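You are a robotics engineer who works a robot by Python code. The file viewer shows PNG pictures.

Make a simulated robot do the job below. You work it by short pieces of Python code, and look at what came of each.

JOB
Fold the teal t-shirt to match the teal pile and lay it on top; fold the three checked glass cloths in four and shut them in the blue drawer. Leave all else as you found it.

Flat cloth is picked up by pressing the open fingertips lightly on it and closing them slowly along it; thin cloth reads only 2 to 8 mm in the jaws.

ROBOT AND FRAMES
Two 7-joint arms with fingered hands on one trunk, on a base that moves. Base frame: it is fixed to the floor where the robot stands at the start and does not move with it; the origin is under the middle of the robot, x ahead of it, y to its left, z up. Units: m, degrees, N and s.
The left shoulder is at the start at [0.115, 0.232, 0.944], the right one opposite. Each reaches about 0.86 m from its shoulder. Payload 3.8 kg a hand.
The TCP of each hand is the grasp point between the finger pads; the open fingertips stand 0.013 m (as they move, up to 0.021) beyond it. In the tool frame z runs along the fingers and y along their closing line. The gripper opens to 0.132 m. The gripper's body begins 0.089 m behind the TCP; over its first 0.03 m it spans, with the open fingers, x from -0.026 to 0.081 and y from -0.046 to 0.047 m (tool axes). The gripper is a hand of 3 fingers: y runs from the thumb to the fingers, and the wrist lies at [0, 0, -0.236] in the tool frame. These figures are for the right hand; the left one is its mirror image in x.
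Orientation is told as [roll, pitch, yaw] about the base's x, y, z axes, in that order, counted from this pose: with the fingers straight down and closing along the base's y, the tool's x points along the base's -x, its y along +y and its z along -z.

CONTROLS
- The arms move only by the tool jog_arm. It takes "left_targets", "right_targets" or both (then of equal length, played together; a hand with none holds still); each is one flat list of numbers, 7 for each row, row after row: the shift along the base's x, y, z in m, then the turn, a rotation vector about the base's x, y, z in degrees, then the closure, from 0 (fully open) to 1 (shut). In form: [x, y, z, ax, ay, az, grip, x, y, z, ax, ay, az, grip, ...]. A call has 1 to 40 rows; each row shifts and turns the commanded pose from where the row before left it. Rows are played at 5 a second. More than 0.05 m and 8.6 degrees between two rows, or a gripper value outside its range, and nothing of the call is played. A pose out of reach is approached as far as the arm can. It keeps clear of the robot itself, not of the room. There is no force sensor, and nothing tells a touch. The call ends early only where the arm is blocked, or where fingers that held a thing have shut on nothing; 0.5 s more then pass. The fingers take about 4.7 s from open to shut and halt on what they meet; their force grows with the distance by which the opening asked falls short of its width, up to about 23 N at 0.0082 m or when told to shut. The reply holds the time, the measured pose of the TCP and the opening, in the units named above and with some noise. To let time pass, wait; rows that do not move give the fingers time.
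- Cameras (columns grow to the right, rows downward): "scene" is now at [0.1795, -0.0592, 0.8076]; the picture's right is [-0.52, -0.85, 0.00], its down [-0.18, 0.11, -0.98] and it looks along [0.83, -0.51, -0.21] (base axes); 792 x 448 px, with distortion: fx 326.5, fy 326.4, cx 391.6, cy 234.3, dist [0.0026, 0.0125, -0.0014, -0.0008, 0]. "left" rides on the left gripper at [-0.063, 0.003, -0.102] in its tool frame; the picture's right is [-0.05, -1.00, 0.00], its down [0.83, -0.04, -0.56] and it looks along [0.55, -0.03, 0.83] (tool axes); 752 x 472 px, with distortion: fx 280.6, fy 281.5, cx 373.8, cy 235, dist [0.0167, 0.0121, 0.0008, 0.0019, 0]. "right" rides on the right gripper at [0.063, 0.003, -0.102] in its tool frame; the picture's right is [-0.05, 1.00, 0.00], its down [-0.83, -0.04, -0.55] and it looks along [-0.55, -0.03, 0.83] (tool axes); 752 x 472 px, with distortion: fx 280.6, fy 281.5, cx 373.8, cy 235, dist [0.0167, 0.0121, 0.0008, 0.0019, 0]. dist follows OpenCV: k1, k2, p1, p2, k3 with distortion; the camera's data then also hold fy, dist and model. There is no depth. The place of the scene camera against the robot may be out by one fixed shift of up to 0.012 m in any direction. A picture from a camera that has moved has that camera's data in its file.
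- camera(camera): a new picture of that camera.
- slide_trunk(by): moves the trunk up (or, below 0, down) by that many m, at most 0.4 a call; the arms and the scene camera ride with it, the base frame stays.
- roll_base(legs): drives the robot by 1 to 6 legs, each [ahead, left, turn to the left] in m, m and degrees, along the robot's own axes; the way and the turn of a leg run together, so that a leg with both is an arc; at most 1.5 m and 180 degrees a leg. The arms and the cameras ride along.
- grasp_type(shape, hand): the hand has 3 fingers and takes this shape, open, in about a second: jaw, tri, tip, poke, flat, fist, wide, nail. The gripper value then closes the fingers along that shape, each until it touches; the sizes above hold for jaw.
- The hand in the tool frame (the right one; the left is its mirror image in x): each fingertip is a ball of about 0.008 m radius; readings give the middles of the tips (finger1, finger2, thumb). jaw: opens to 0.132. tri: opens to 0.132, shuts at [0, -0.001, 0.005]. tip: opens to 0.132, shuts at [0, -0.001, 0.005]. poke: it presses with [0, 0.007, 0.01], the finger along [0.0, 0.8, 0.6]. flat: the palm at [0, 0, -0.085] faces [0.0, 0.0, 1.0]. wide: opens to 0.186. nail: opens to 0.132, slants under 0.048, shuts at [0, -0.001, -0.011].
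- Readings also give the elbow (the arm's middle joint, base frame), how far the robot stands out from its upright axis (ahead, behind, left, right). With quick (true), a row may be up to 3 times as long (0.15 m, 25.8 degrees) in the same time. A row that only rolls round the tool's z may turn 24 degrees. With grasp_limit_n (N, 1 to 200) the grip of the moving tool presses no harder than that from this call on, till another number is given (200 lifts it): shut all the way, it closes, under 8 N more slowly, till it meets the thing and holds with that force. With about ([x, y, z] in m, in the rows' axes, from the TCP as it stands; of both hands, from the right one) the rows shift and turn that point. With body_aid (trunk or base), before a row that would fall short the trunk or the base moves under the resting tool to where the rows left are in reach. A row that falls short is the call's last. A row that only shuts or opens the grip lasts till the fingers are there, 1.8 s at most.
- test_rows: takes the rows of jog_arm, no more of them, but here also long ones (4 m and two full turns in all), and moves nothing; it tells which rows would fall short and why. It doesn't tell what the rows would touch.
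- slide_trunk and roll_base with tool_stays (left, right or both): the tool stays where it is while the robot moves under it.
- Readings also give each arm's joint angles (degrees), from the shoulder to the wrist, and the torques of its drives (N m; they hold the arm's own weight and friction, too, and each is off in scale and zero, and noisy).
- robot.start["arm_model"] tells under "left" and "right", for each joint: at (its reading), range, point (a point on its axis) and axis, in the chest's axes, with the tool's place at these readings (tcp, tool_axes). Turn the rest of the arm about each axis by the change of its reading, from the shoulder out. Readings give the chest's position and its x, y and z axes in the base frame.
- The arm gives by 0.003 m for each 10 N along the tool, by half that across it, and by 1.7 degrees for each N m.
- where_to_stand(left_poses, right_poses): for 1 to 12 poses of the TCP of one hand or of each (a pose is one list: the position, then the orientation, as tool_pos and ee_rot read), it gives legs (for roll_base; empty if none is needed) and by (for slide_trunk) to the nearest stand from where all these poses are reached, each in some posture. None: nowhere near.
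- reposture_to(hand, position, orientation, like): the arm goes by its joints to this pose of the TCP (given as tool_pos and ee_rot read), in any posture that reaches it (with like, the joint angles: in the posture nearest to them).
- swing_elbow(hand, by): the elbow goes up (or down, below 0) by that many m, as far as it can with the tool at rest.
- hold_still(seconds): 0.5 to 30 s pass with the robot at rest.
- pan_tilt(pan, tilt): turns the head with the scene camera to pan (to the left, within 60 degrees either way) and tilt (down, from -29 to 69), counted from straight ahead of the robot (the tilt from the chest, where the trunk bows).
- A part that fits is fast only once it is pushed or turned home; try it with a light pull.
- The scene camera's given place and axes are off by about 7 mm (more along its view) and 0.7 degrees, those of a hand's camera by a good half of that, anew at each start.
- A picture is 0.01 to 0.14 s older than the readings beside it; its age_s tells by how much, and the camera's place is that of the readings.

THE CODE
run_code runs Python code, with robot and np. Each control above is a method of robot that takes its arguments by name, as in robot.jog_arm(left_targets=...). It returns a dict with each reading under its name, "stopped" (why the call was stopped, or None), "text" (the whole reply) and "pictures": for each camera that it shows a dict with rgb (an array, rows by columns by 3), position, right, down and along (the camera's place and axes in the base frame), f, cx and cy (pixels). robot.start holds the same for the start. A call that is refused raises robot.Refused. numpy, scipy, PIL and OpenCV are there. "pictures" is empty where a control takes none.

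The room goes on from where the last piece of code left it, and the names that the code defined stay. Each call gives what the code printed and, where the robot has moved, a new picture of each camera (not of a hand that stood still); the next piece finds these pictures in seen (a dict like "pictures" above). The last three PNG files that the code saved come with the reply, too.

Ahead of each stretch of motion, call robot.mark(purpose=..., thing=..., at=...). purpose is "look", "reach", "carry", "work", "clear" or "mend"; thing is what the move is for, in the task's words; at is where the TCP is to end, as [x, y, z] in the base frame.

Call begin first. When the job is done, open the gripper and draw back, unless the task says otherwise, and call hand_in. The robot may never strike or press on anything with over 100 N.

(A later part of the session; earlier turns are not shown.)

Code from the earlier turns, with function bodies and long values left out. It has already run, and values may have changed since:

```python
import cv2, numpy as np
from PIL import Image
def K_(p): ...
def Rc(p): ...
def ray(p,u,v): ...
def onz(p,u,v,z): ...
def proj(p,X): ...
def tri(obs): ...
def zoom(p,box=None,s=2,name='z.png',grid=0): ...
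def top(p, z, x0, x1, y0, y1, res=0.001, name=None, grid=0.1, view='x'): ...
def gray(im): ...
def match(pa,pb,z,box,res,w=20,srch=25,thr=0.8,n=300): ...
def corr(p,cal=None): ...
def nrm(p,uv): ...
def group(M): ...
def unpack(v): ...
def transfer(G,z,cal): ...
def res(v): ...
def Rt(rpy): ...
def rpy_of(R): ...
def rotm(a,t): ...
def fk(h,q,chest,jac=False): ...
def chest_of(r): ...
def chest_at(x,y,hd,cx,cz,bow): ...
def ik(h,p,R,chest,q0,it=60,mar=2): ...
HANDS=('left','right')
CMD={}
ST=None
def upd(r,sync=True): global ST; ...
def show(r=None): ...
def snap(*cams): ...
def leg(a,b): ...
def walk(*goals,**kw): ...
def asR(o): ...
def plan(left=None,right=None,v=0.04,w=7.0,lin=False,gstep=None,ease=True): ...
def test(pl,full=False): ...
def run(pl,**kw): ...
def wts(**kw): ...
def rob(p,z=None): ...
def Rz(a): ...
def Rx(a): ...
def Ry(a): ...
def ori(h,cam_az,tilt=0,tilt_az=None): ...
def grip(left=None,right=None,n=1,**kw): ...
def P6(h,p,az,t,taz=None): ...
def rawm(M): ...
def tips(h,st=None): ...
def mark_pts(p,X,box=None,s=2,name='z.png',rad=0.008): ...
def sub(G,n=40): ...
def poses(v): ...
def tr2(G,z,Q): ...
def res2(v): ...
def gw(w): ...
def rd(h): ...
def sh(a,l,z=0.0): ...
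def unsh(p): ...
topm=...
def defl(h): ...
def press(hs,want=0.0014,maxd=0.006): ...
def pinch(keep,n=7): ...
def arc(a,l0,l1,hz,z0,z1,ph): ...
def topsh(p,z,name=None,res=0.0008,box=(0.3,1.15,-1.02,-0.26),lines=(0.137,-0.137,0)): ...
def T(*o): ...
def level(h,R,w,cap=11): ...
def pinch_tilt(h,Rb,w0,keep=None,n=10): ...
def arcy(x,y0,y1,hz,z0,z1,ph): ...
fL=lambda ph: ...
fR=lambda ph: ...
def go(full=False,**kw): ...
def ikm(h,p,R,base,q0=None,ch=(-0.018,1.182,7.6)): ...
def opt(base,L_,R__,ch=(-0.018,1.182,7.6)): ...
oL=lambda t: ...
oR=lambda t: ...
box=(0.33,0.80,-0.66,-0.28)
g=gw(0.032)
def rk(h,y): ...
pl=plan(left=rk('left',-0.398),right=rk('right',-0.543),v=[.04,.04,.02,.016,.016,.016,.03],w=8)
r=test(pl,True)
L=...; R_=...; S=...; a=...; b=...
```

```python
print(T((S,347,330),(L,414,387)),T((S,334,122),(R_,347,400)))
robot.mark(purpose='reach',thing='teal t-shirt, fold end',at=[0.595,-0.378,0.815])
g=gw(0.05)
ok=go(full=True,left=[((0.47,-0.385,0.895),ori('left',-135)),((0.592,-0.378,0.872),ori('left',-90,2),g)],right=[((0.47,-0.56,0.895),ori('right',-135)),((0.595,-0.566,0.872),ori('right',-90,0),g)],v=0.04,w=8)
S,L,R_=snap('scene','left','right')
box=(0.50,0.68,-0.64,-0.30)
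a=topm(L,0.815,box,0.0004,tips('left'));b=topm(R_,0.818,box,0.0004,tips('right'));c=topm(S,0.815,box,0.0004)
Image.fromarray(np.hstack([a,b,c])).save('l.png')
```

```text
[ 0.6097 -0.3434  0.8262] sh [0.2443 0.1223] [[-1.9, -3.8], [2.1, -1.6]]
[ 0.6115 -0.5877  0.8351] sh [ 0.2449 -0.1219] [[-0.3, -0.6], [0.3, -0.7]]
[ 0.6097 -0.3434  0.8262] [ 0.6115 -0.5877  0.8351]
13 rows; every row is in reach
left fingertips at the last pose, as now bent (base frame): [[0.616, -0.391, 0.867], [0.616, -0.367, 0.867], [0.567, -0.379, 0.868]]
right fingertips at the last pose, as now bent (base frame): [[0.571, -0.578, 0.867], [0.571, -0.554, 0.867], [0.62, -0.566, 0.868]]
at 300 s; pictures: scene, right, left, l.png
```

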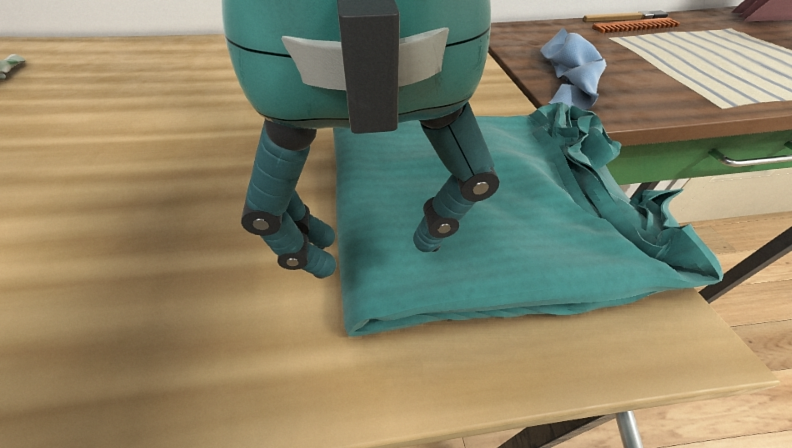

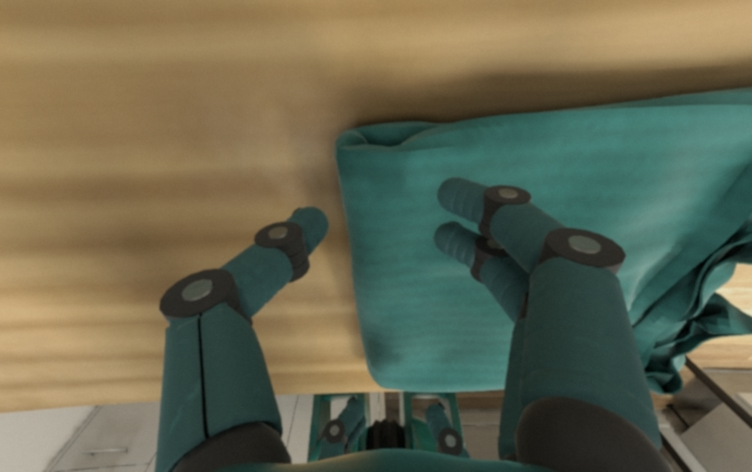

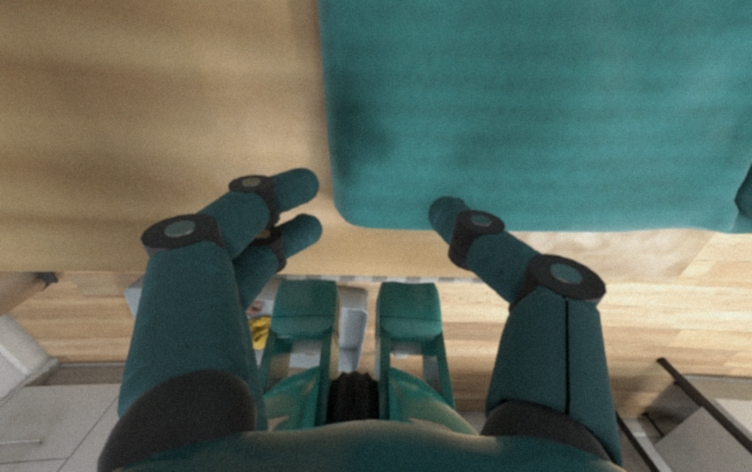

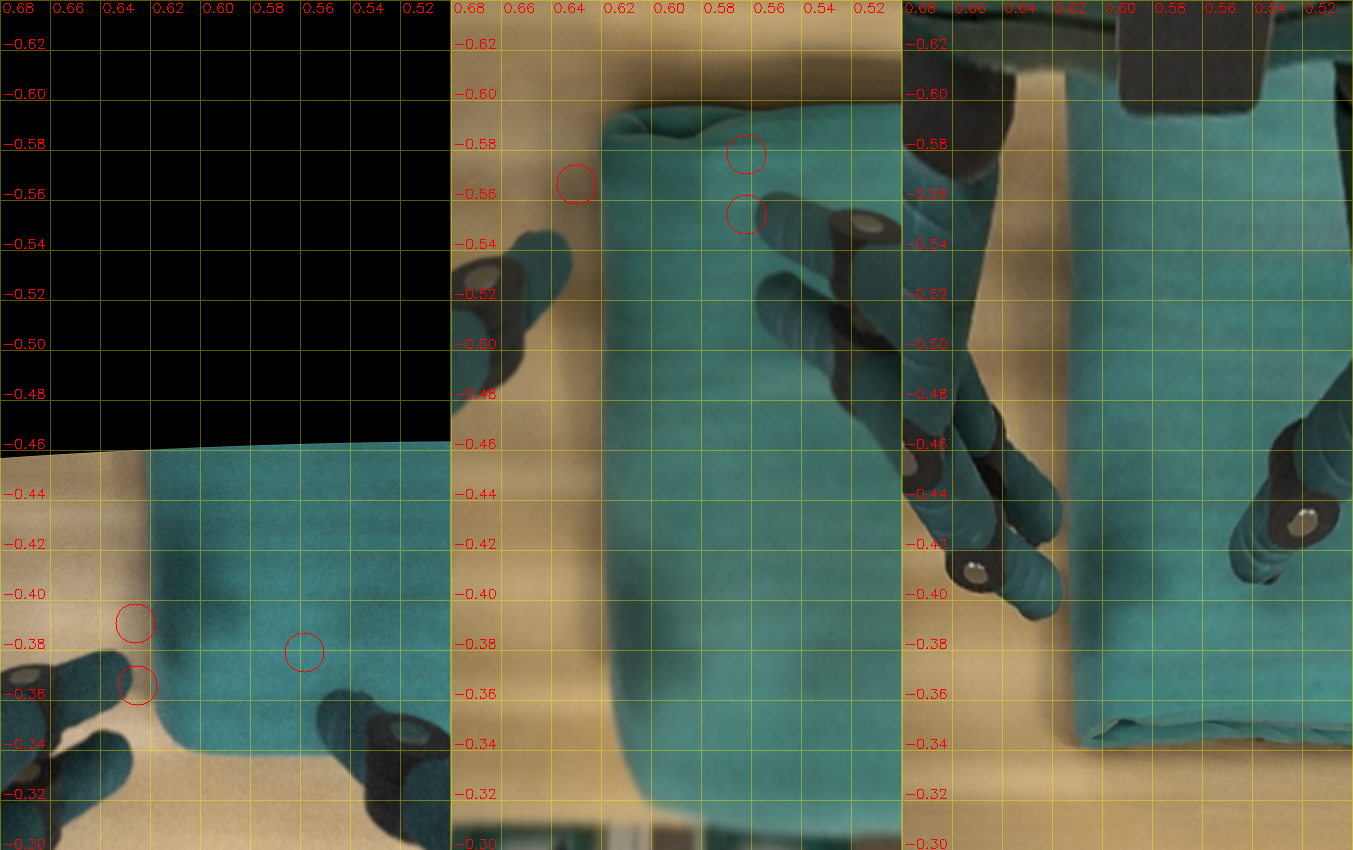

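```python
g=gw(0.046)
oL=ori('left',-90,5,180);oR=ori('right',-90,5,180)
ok=go(left=[((0.600,-0.380,0.84),oL,g),((0.600,-0.380,0.819),)],right=[((0.601,-0.560,0.84),oR,g),((0.601,-0.560,0.8205),)],v=[0.02,0.008])
press(HANDS,want=0.0018,maxd=0.009)
S,L,R_=snap('scene','left','right')
print(tips('left'),tips('right'))
zoom(S,(220,120,540,380),3,'s.png');zoom(R_,(220,60,540,330),3,'r.png')
```

```text
defl {'left': (np.float64(0.819), np.float64(0.0001)), 'right': (np.float64(0.8205), np.float64(0.0005))}
defl {'left': (np.float64(0.8165), np.float64(0.0013)), 'right': (np.float64(0.818), np.float64(0.0011))}
defl {'left': (np.float64(0.8154), np.float64(0.001)), 'right': (np.float64(0.8167), np.float64(0.0017))}
defl {'left': (np.float64(0.814), np.float64(0.0016)), 'right': (np.float64(0.8167), np.float64(0.0018))}
[[ 0.6311 -0.3917  0.8073]
 [ 0.6304 -0.3683  0.8078]
 [ 0.5681 -0.3798  0.8148]] [[ 0.5696 -0.5722  0.8165]
 [ 0.5693 -0.5473  0.816 ]
 [ 0.6335 -0.5596  0.8121]]
at 303 s; pictures: scene, right, left, s.png, r.png
```

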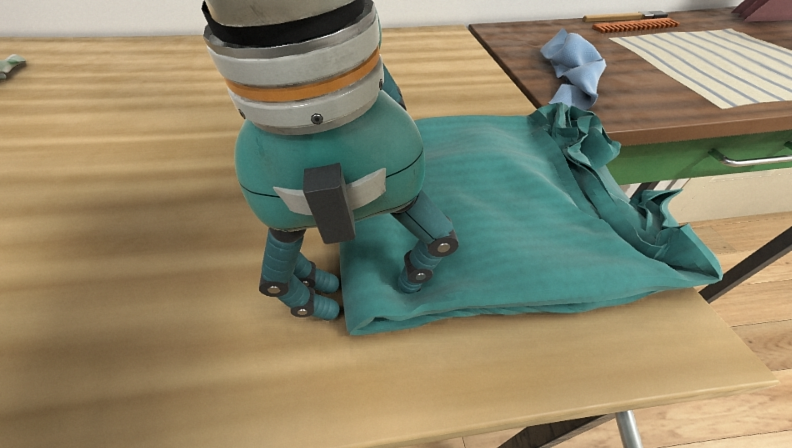

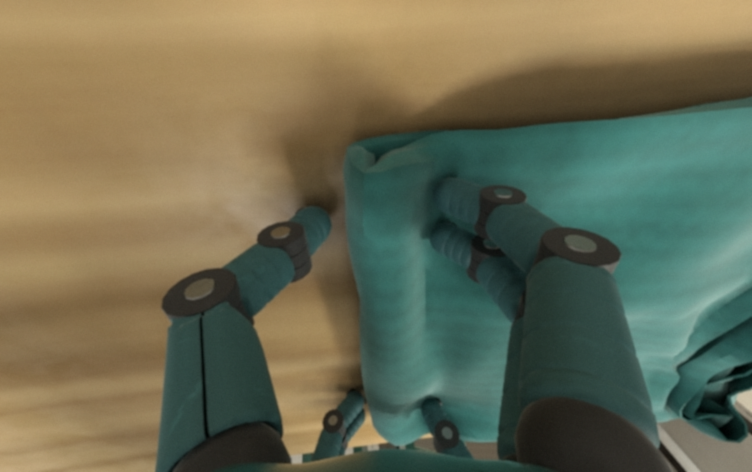

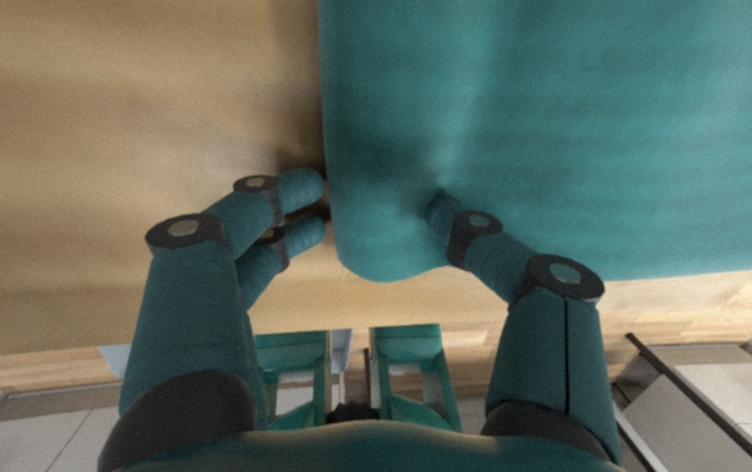

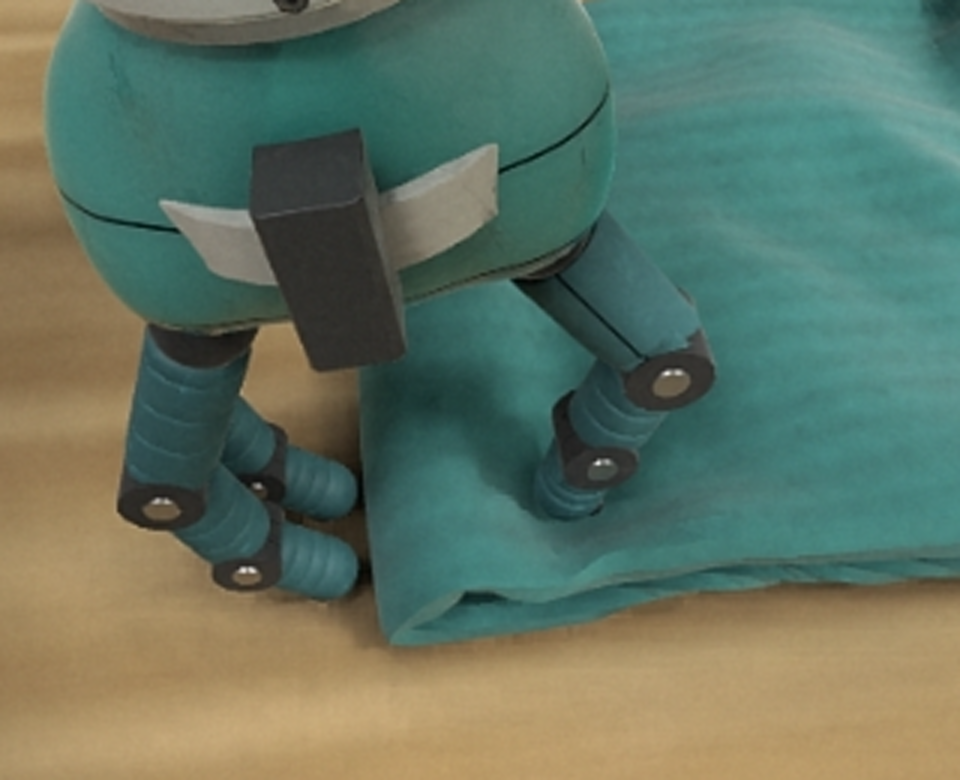

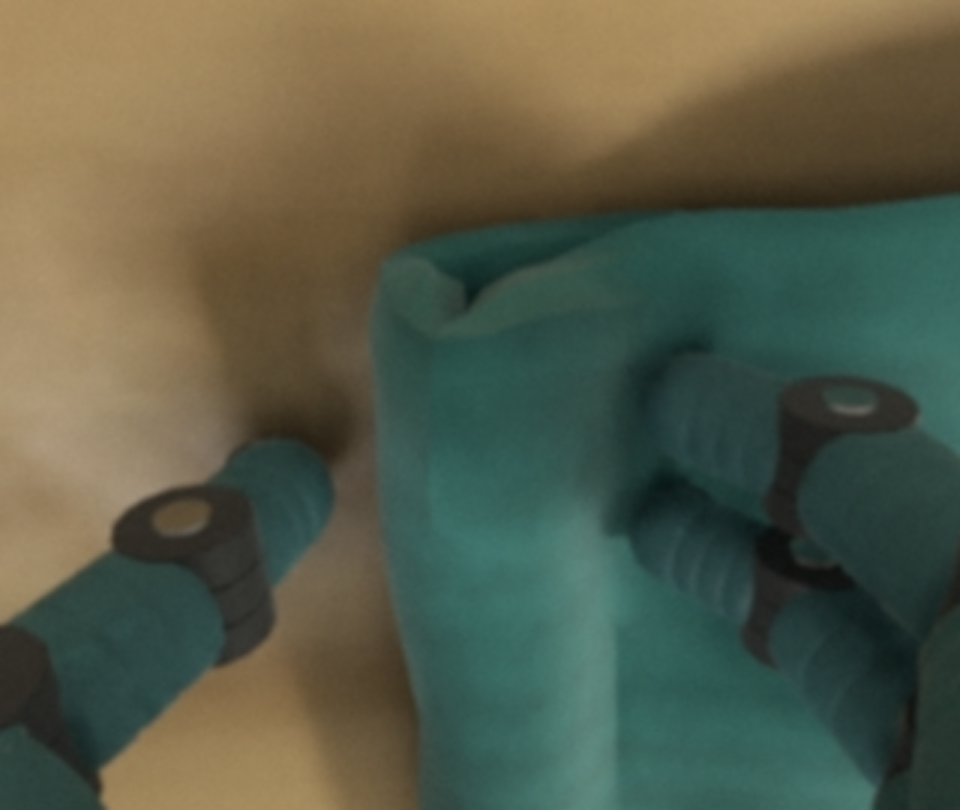

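```python
pl=plan(left=[(CMD['left'][0]+[0.004,0,0.0005],ori('left',-90,10,180),1.0)],right=[(CMD['right'][0]+[0.004,0,0.0],ori('right',-90,10,180),1.0)],gstep=0.04,ease=False)
run(pl);grip(left=1.0,right=1.0)
S,L,R_=snap('scene','left','right')
rd('left');rd('right')
zoom(S,(220,120,540,380),3,'s.png');zoom(R_,(220,60,540,330),3,'r.png');zoom(L,(220,60,540,330),3,'l.png')
```

```text
left cmd [ 0.604  -0.38    0.8145] meas [0.6043, -0.3799, 0.8156] [-10.0, -0.1, -90.2] w 0.0126 tq [9.44, 3.4, 6.33, 1.56, 0.26, -0.1, 0.04] tips [[-0.0121, 0.0096, 0.0041], [0.0125, 0.0092, 0.0036], [0.0001, -0.012, 0.0019]]
right cmd [ 0.605  -0.56    0.8167] meas [0.6042, -0.5606, 0.8191] [10.2, -0.2, 90.0] w 0.0066 tq [17.62, 2.73, 3.64, 1.25, -0.01, -0.76, 0.12] tips [[0.012, 0.0133, 0.0044], [-0.0114, 0.0129, 0.0058], [-0.0001, -0.0069, 0.0027]]
at 306 s; pictures: scene, right, left, s.png, r.png, l.png
```

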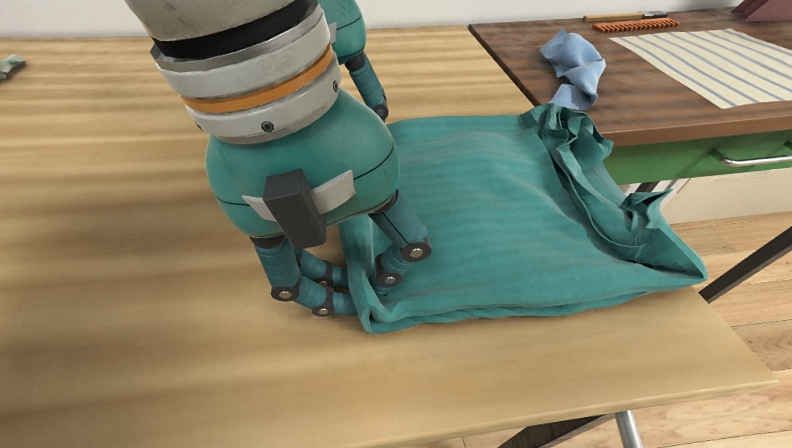

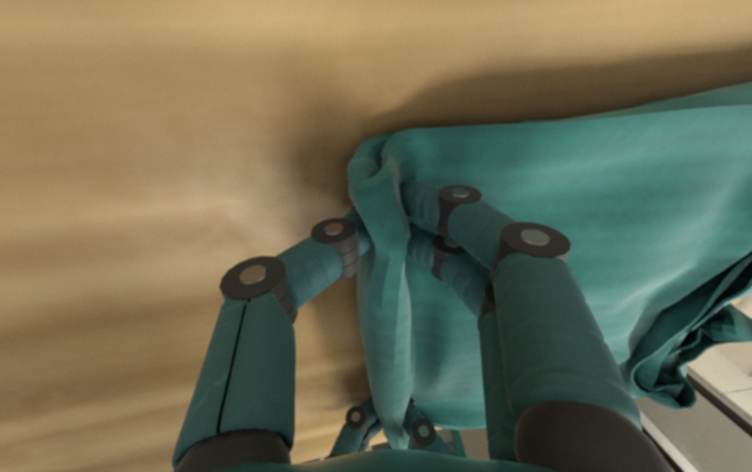

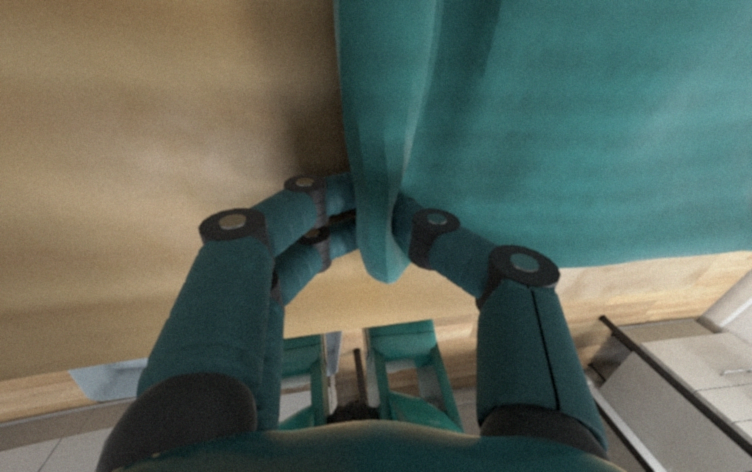

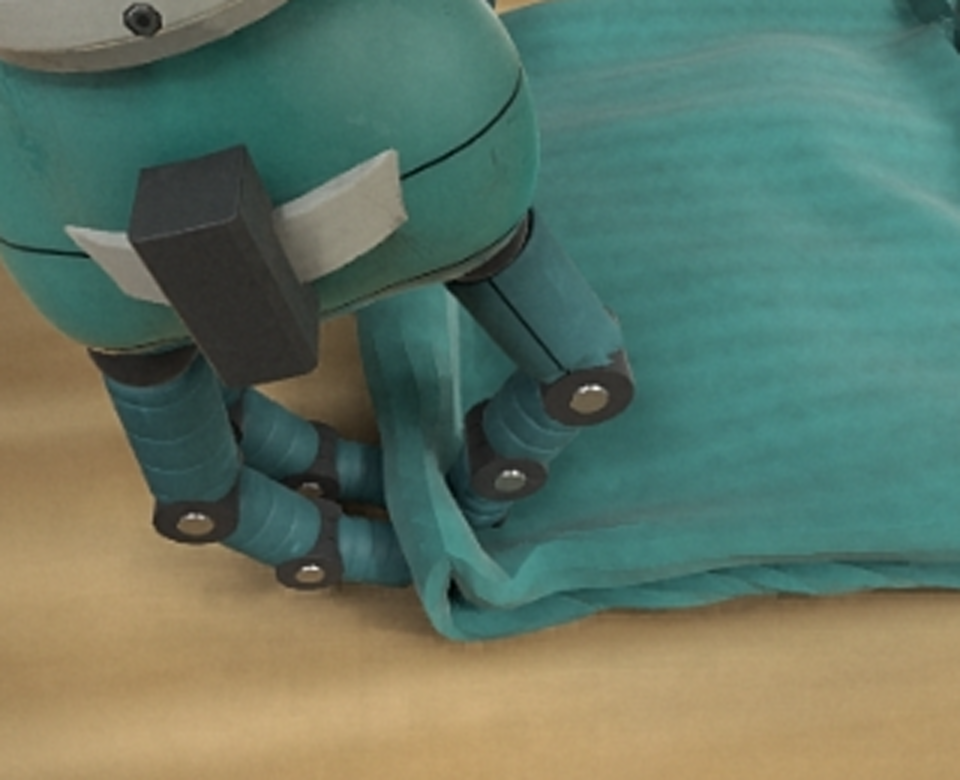

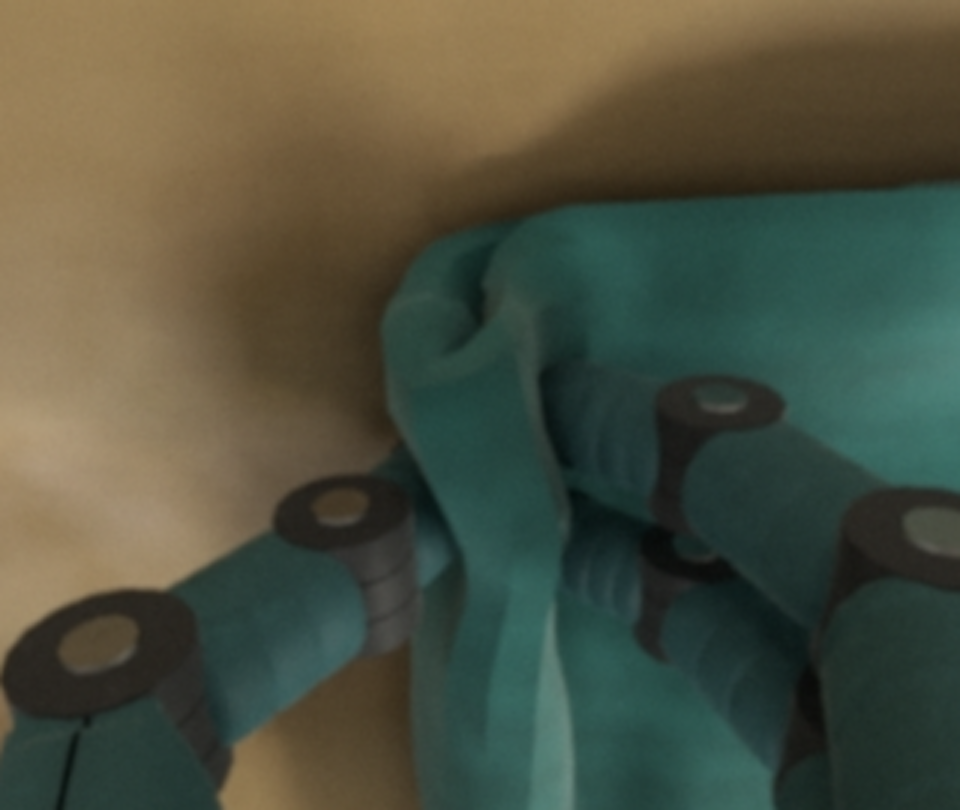

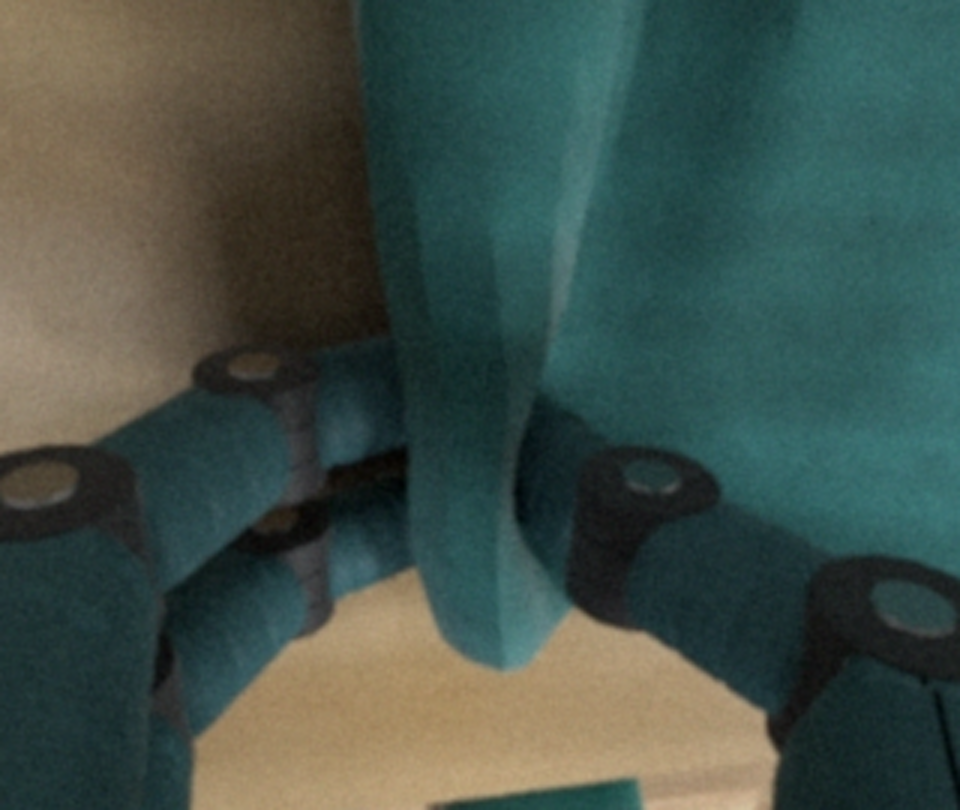

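```python
robot.mark(purpose='carry',thing='teal t-shirt onto the teal pile',at=[1.405,-0.325,0.85])
def pair(c,th,tilt,half=0.091):
    # th: turn of the hands' line from the pick-up pose; tilt>0: fingers lean toward the chest side
    d=Rz(th)@[0,1,0];c=np.array(c,float)
    return (c+half*d,ori('left',-90+th,tilt,th)),(c-half*d,ori('right',-90+th,tilt,th))
W=[pair((0.615,-0.47,0.87),0,-10),pair((0.63,-0.475,0.98),0,-6),pair((0.63,-0.485,1.10),-3,0),pair((0.625,-0.50,1.18),-20,8),pair((0.615,-0.52,1.215),-55,22),pair((0.61,-0.535,1.22),-90,35)]
pl=plan(left=[w[0] for w in W],right=[w[1] for w in W],v=[0.015,0.025,0.025,0.025,0.025,0.025],w=6)
r=test(pl,True)
```

```text
30 rows; every row is in reach
left fingertips at the last pose, as now bent (base frame): [[0.689, -0.546, 1.223], [0.713, -0.545, 1.222], [0.701, -0.527, 1.212]]
right fingertips at the last pose, as now bent (base frame): [[0.507, -0.528, 1.208], [0.531, -0.527, 1.208], [0.519, -0.543, 1.222]]
at 306 s; pictures: scene
```

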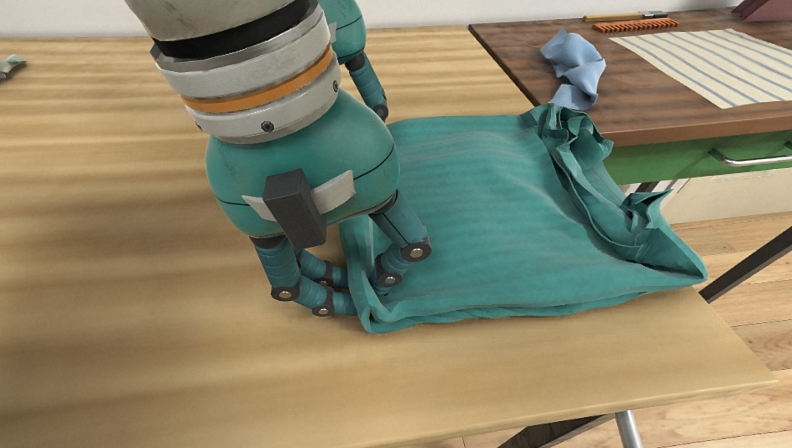

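```python
run(pl)
upd(robot.pan_tilt(pan=0,tilt=5),sync=False)
S,L,R_=snap('scene','left','right')
rd('left');rd('right');show()
zoom(S,(150,0,650,448),2.2,'s.png')
```

```text
left cmd [ 0.701 -0.535  1.22 ] meas [0.7009, -0.5358, 1.2199] [34.9, -0.1, -179.9] w 0.0114 tq [10.2, 3.16, 7.48, -2.32, -0.42, -0.04, 0.01] tips [[-0.0126, 0.0094, 0.0041], [0.0125, 0.0092, 0.0036], [0.0002, -0.0107, 0.0014]]
right cmd [ 0.519 -0.535  1.22 ] meas [0.5184, -0.5358, 1.2202] [-34.8, 0.0, 0.2] w 0.0062 tq [16.92, 3.44, 5.2, -2.4, -0.65, -0.16, 0.14] tips [[0.012, 0.0133, 0.0044], [-0.0119, 0.0118, 0.0052], [-0.0001, -0.0069, 0.0027]]
left [0.7009, -0.5358, 1.2199] [34.9, -0.1, -179.9] w 0.0114 q [121.6, 59.1, -75.9, 108.2, -91.2, 87.0, -103.1] elb [0.984, -0.3122, 1.372]
right [0.5184, -0.5358, 1.2202] [-34.8, 0.0, 0.2] w 0.0062 q [111.1, 54.5, -61.2, 107.4, -97.3, 97.3, 76.2] elb [0.237, -0.3399, 1.3301]
t 314.2 base [0.6077, -0.0453, -89.8] out [0.52, 0.28, 0.44, 0.43] chest [0.6065, -0.0314, 1.1827] bow 7.2 trunk [-0.48, 0.002]
at 314 s; pictures: scene, right, left, s.png
```

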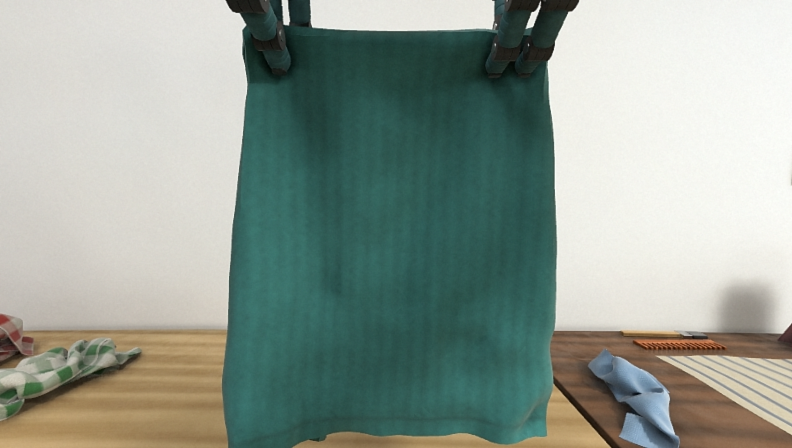

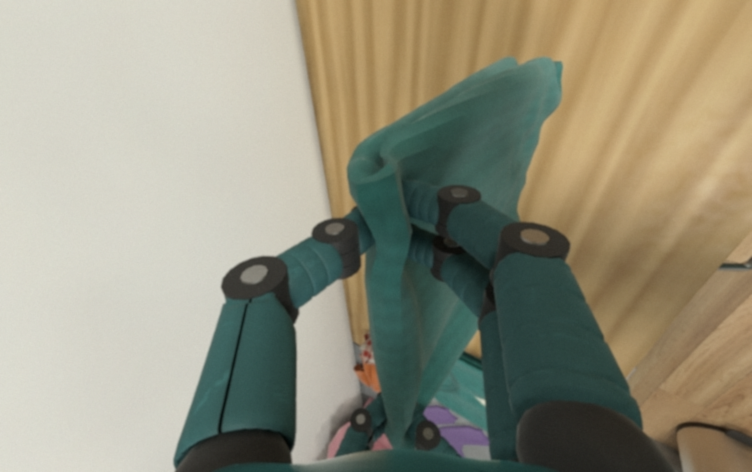

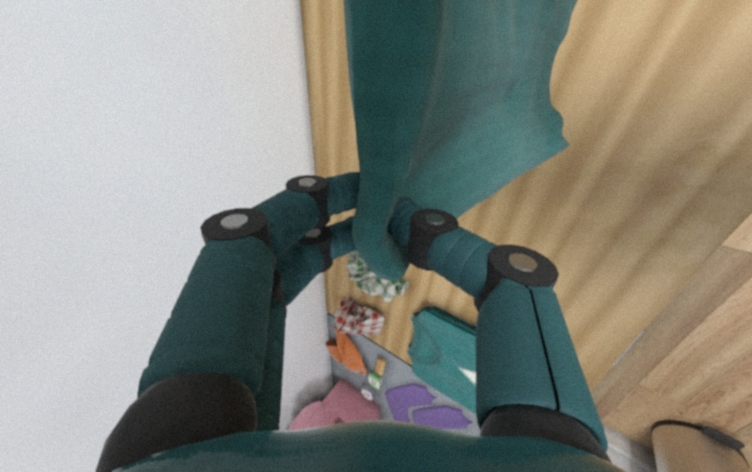

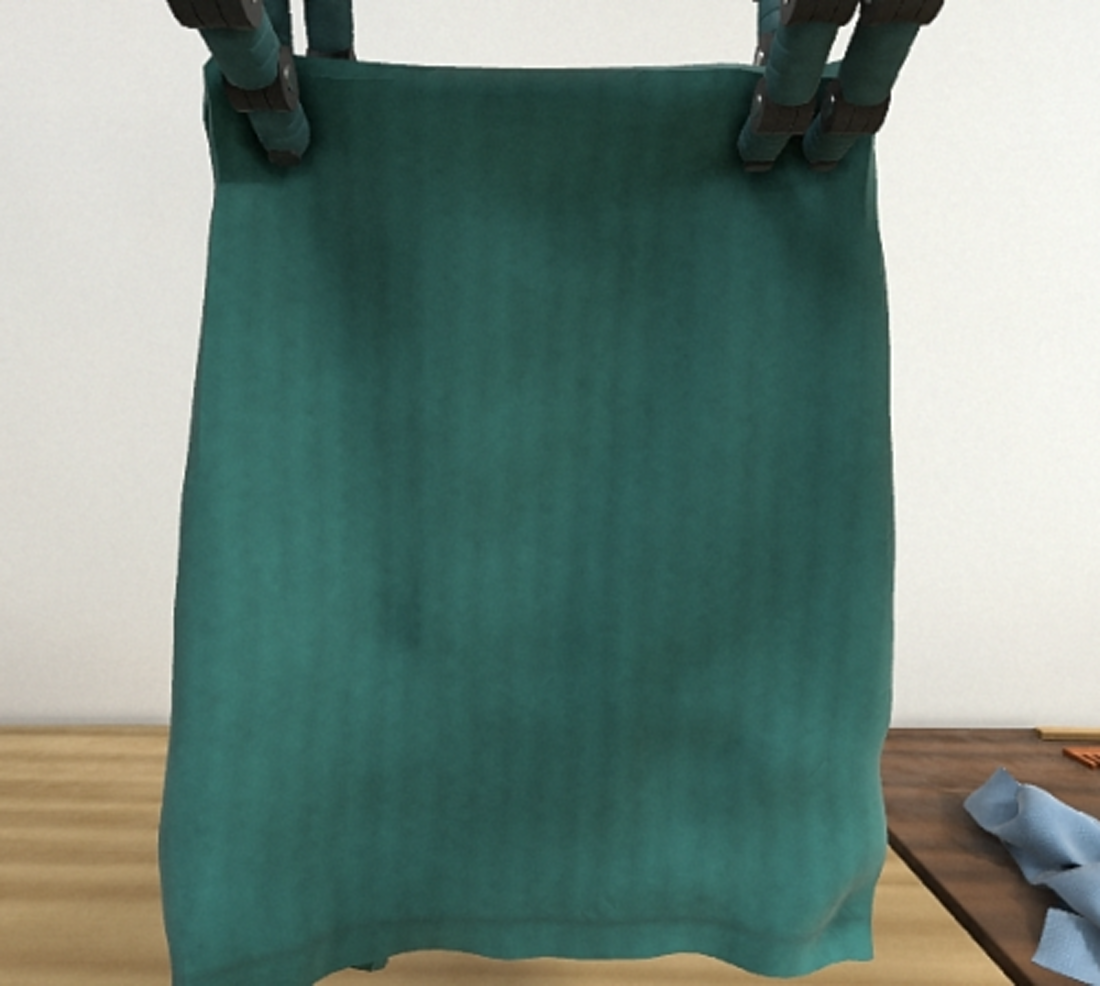

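```python
T((S,229,449),(L,568,145));T((S,547,436),(R_,561,63))
def ony(p,u,v,y):
    d=ray(p,u,v);o=np.array(p['position']);return o+d*(y-o[1])/d[1]
for uv in[(244,28),(548,30),(232,230),(556,230),(223,390),(552,380),(320,440),(400,435)]: print(uv,ony(S,*uv,-0.53))
print(ST['robot x, y, heading'])
walk((1.312,-0.035,-90))
upd(robot.pan_tilt(pan=0,tilt=32),sync=False)
S,L,R_=snap('scene','left','right')
show()
```

```text
[ 0.7192 -0.4749  0.9343] sh [ 0.3531 -0.0098] [[-2.4, 0.1], [0.1, -1.4]]
[ 0.4788 -0.5116  0.9178] sh [ 0.1126 -0.0451] [[-0.6, -0.3], [0.4, -0.5]]
(244, 28) [ 0.7198 -0.53    1.2381]
(548, 30) [ 0.4864 -0.53    1.238 ]
(232, 230) [ 0.7366 -0.53    1.0824]
(556, 230) [ 0.4709 -0.53    1.0841]
(223, 390) [ 0.7499 -0.53    0.9439]
(552, 380) [ 0.4671 -0.53    0.9547]
(320, 440) [ 0.6672 -0.53    0.898 ]
(400, 435) [ 0.5972 -0.53    0.9031]
[0.6077, -0.0453, -89.8]
STOPPED: stopped in leg 1: the robot was blocked (the scanner: something stands in the base's way); the commanded pose is now the measured one
left [1.3879, -0.5278, 1.22] [34.9, -0.1, -180.0] w 0.0114 q [121.6, 59.1, -75.9, 108.2, -91.2, 87.0, -103.1] elb [1.6699, -0.304, 1.372]
right [1.2057, -0.5275, 1.2199] [-34.8, 0.0, 0.2] w 0.0062 q [111.1, 54.4, -61.2, 107.3, -97.4, 97.3, 76.3] elb [0.925, -0.3319, 1.3301]
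t 326.2 base [1.2937, -0.0386, -90.0] out [0.52, 0.28, 0.44, 0.43] chest [1.2935, -0.0237, 1.1828] bow 7.2 trunk [-0.481, 0.001]
at 326 s; pictures: scene, right, left
```

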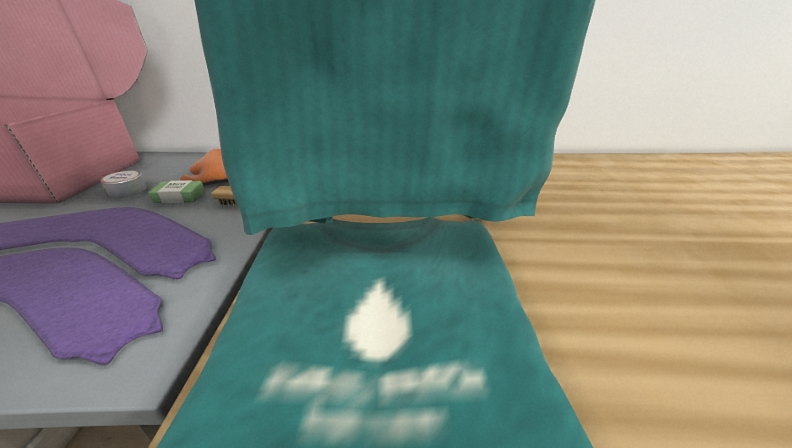

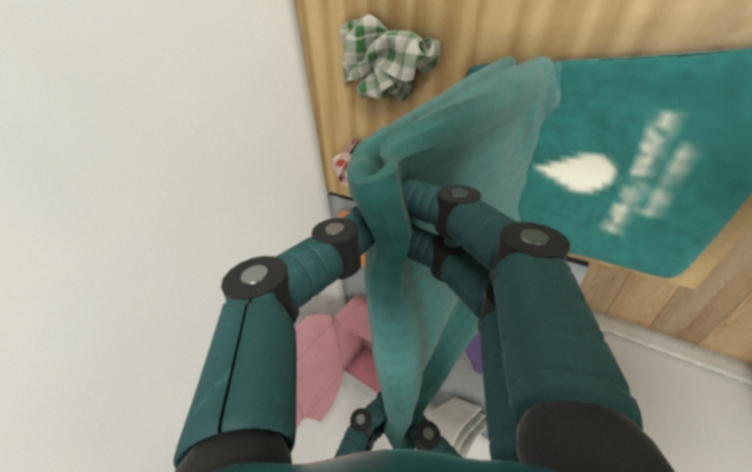

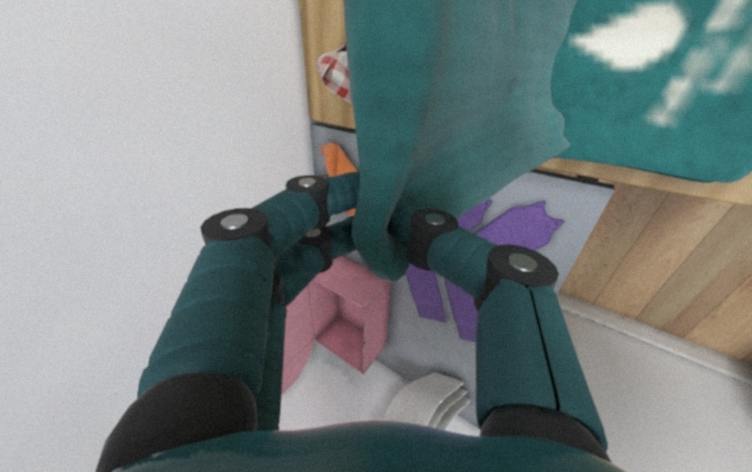

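```python
box=(1.10,1.52,-0.75,-0.26)
a=top(S,0.828,*box,0.001,view='y',grid=0.05);b=top(R_,0.828,*box,0.001,view='y',grid=0.05);c=top(L,0.828,*box,0.001,view='y',grid=0.05)
Image.fromarray(np.hstack([a,b,c])).save('s.png')
zoom(S,(200,120,600,280),3.4,'s2.png',grid=20)
T((S,247,234),(L,568,145));T((S,535,216),(R_,561,63))
for uv in[(328,221),(470,219),(215,110),(570,110)]: print(uv,ony(S,*uv,-0.54))
```

```text
[ 1.409  -0.4675  0.9163] sh [ 1.043  -0.0059] [[-3.1, 0.0], [0.1, -2.1]]
[ 1.1659 -0.5039  0.9144] sh [ 0.7997 -0.0411] [[-1.1, -0.4], [0.9, -1.0]]
(328, 221) [ 1.3577 -0.54    0.8863]
(470, 219) [ 1.2122 -0.54    0.8898]
(215, 110) [ 1.4422 -0.54    0.9942]
(570, 110) [ 1.1424 -0.54    0.9961]
at 326 s; pictures: s.png, s2.png
```

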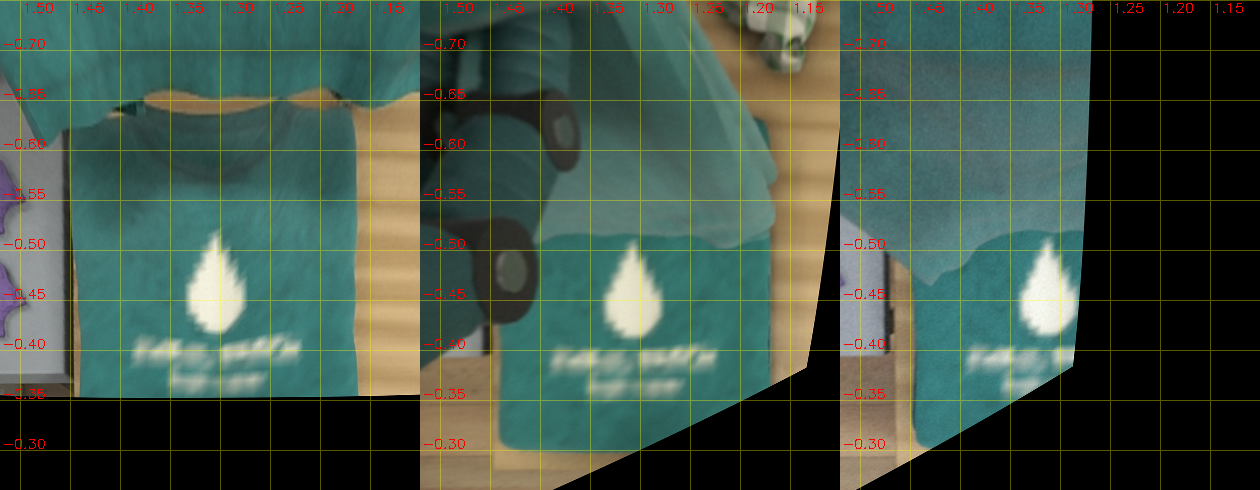

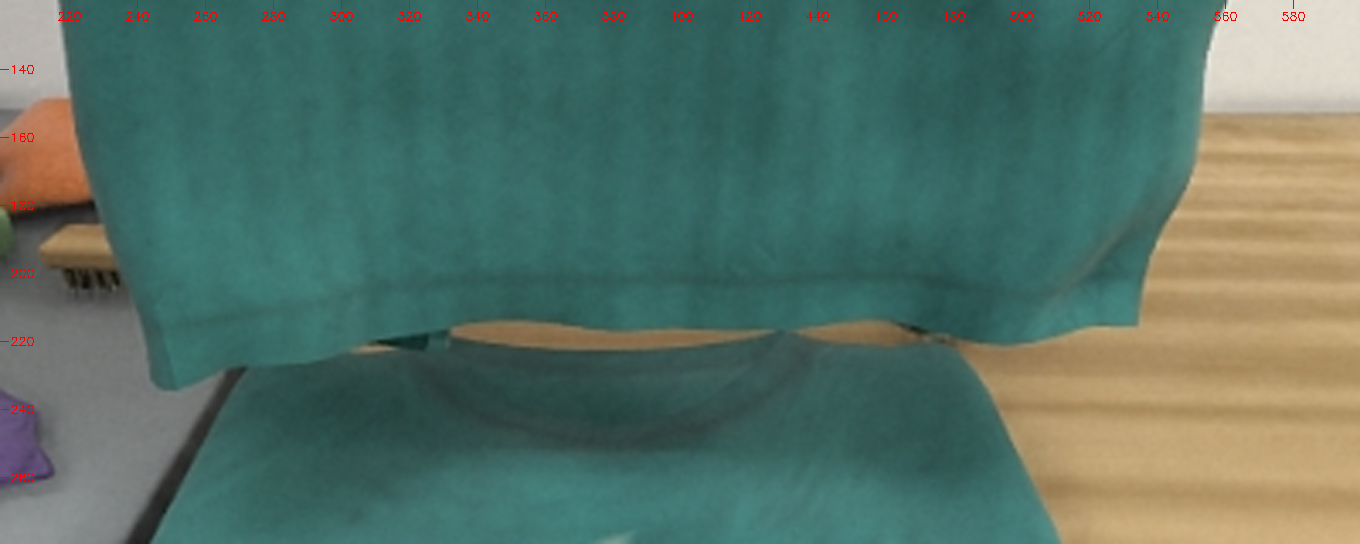

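```python
for by in(0.0,0.04,0.08):
    for (y,z,t) in[(-0.69,1.135,35),(-0.69,1.135,45),(-0.5,1.015,40),(-0.328,0.852,30),(-0.328,0.852,40),(-0.328,0.852,50),(-0.29,0.88,35)]:
        print(by,y,z,t,opt((1.30,by,-90),((1.402,y,z),180,t,-90),((1.22,y,z),180,t,-90)))
```

```text
0.0 -0.69 1.135 35 l m20 [110, 40, -81, 63, -99, 71, -131] | r m20 [105, 35, -69, 60, -110, 78, 48]
0.0 -0.69 1.135 45 l m20 [108, 45, -83, 76, -112, 65, -118] | r m20 [102, 40, -70, 74, -120, 73, 59]
0.0 -0.5 1.015 40 l m20 [103, 56, -90, 123, -125, 75, -82] | r m20 [92, 50, -76, 121, -128, 86, 93]
0.0 -0.328 0.852 30 l m2 [88, 43, -104, 140, -144, 87, -55] | r m6 [74, 40, -89, 138, -146, 97, 114]
0.0 -0.328 0.852 40 l m2 [87, 37, -111, 142, -156, 97, -46] | r m2 [72, 37, -96, 140, -160, 105, 119]
0.0 -0.328 0.852 50 l m2 [92, 26, -124, 141, -162, 105, -31] | r m6 [93, 22, -121, 138, -158, 105, 149]
0.0 -0.29 0.88 35 l m0 [157, -21, -142, 142, -159, 41, 42] | r m0 [71, 32, -88, 142, -149, 113, 118]
0.04 -0.69 1.135 35 l m20 [109, 31, -81, 43, -97, 69, -142] | r m20 [107, 26, -68, 39, -108, 74, 37]
0.04 -0.69 1.135 45 l m20 [108, 39, -83, 61, -109, 62, -127] | r m20 [103, 34, -70, 59, -119, 69, 51]
0.04 -0.5 1.015 40 l m20 [102, 54, -89, 114, -124, 72, -88] | r m20 [92, 49, -76, 112, -127, 82, 87]
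0.04 -0.328 0.852 30 l m6 [88, 46, -102, 134, -142, 81, -61] | r m12 [68, 42, -80, 132, -146, 95, 103]
0.04 -0.328 0.852 40 l m6 [87, 42, -107, 137, -155, 90, -54] | r m6 [75, 40, -94, 134, -157, 97, 115]
0.04 -0.328 0.852 50 l m6 [104, 24, -130, 136, -158, 93, -24] | r m6 [97, 26, -122, 134, -158, 96, 146]
0.04 -0.29 0.88 35 l m2 [141, 2, -145, 142, -153, 52, 12] | r m2 [77, 40, -90, 142, -147, 102, 117]
0.08 -0.69 1.135 35 l m0 [110, 20, -84, 19, -89, 65, -156] | r m0 [110, 18, -76, 19, -99, 67, 26]
0.08 -0.69 1.135 45 l m20 [107, 29, -81, 41, -105, 59, -139] | r m20 [105, 24, -69, 37, -115, 63, 39]
0.08 -0.5 1.015 40 l m20 [101, 52, -89, 105, -122, 68, -94] | r m20 [92, 47, -75, 103, -127, 78, 81]
0.08 -0.328 0.852 30 l m12 [88, 47, -99, 127, -139, 76, -68] | r m12 [78, 44, -88, 125, -140, 85, 105]
0.08 -0.328 0.852 40 l m12 [93, 43, -111, 131, -152, 80, -54] | r m12 [85, 41, -101, 129, -152, 86, 119]
0.08 -0.328 0.852 50 l m6 [107, 27, -132, 131, -158, 84, -27] | r m12 [113, 18, -134, 128, -152, 80, 160]
0.08 -0.29 0.88 35 l m6 [94, 45, -106, 138, -143, 83, -55] | r m6 [80, 43, -90, 136, -145, 94, 113]
at 326 s; pictures: none, as the robot has not moved
```

```python
walk((1.294,0.055,-90),tool_stays='both')
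xc=1.311
W=[pair((xc,-0.62,1.205),-90,39),pair((xc,-0.688,1.165),-90,42),pair((xc,-0.688,1.135),-90,42),pair((xc,-0.65,1.115),-90,41),pair((xc,-0.59,1.085),-90,40),pair((xc,-0.51,1.022),-90,38)]
ok=go(full=True,left=[w[0] for w in W],right=[w[1] for w in W],v=[0.025,0.02,0.012,0.015,0.018,0.02])
S,L,R_=snap('scene','left','right')
box=(1.10,1.52,-0.75,-0.26)
a=top(S,0.832,*box,0.001,view='y',grid=0.05);b=top(R_,0.835,*box,0.001,view='y',grid=0.05);c=top(L,0.835,*box,0.001,view='y',grid=0.05)
Image.fromarray(np.hstack([a,b,c])).save('s.png');show()
```

```text
23 rows; every row is in reach
left fingertips at the last pose, as now bent (base frame): [[1.39, -0.519, 1.025], [1.414, -0.519, 1.025], [1.402, -0.502, 1.014]]
right fingertips at the last pose, as now bent (base frame): [[1.208, -0.503, 1.011], [1.232, -0.503, 1.011], [1.22, -0.517, 1.024]]
left [1.4018, -0.5096, 1.0218] [37.9, 0.0, -179.9] w 0.0111 q [100.3, 53.6, -86.3, 107.9, -119.4, 70.7, -95.5] elb [1.6742, -0.2542, 1.2638]
right [1.22, -0.5097, 1.0222] [-38.0, -0.1, 0.2] w 0.0064 q [92.1, 46.5, -73.7, 104.9, -124.3, 80.5, 81.3] elb [0.9351, -0.2711, 1.2181]
t 334.0 base [1.2917, 0.0565, -90.4] out [0.59, 0.28, 0.45, 0.42] chest [1.2935, 0.0709, 1.1827] bow 7.2 trunk [-0.481, 0.001]
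at 334 s; pictures: scene, right, left, s.png
```

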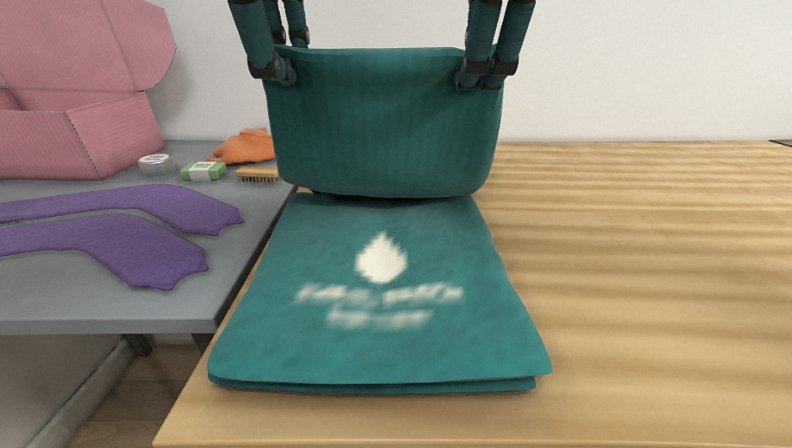

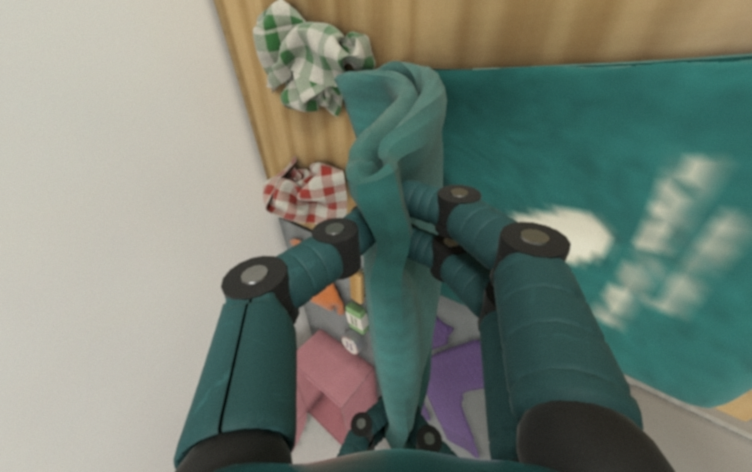

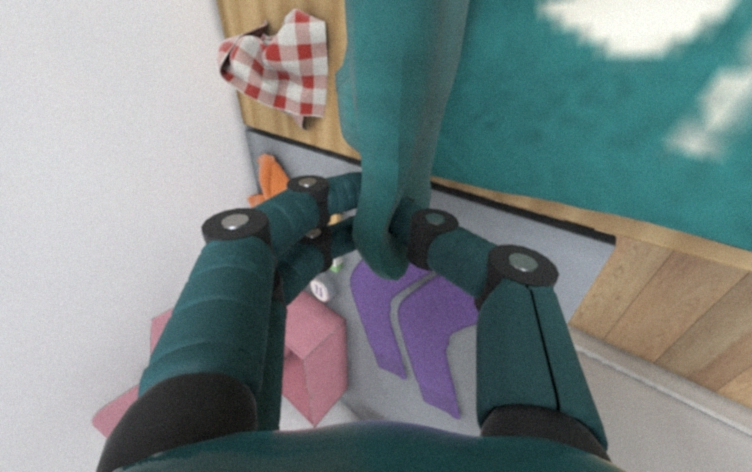

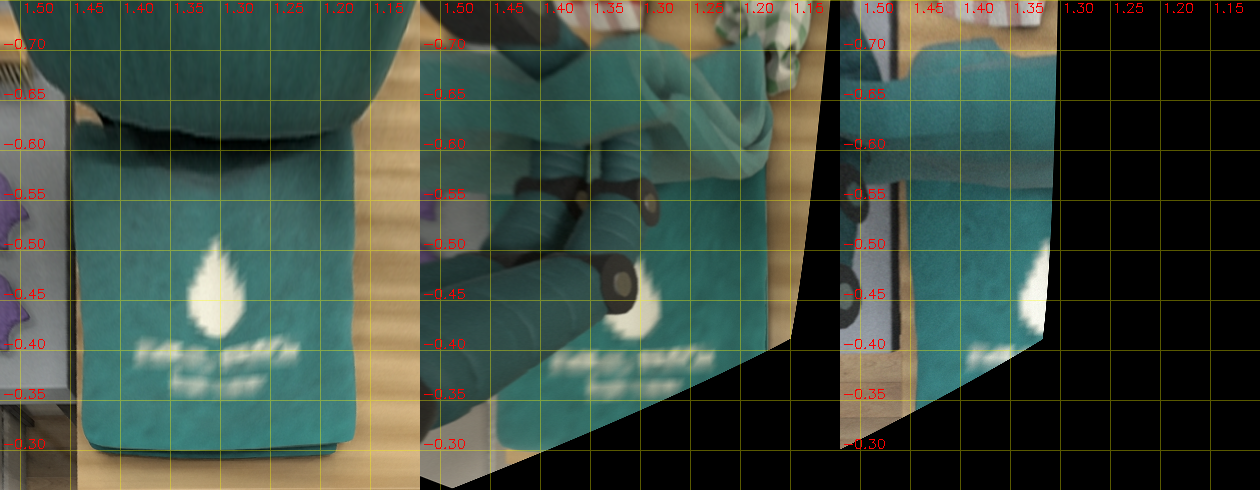

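```python
W=[pair((xc,-0.46,1.015),-90,37),pair((xc,-0.42,0.995),-90,36)]
ok=go(left=[w[0] for w in W],right=[w[1] for w in W],v=0.016)
S,L,R_=snap('scene','left','right')
a=top(S,0.832,*box,0.001,view='y',grid=0.05);b=top(R_,0.838,*box,0.001,view='y',grid=0.05);c=top(L,0.838,*box,0.001,view='y',grid=0.05)
Image.fromarray(np.hstack([a,b,c])).save('s.png')
```

```text
at 336 s; pictures: scene, right, left, s.png
```

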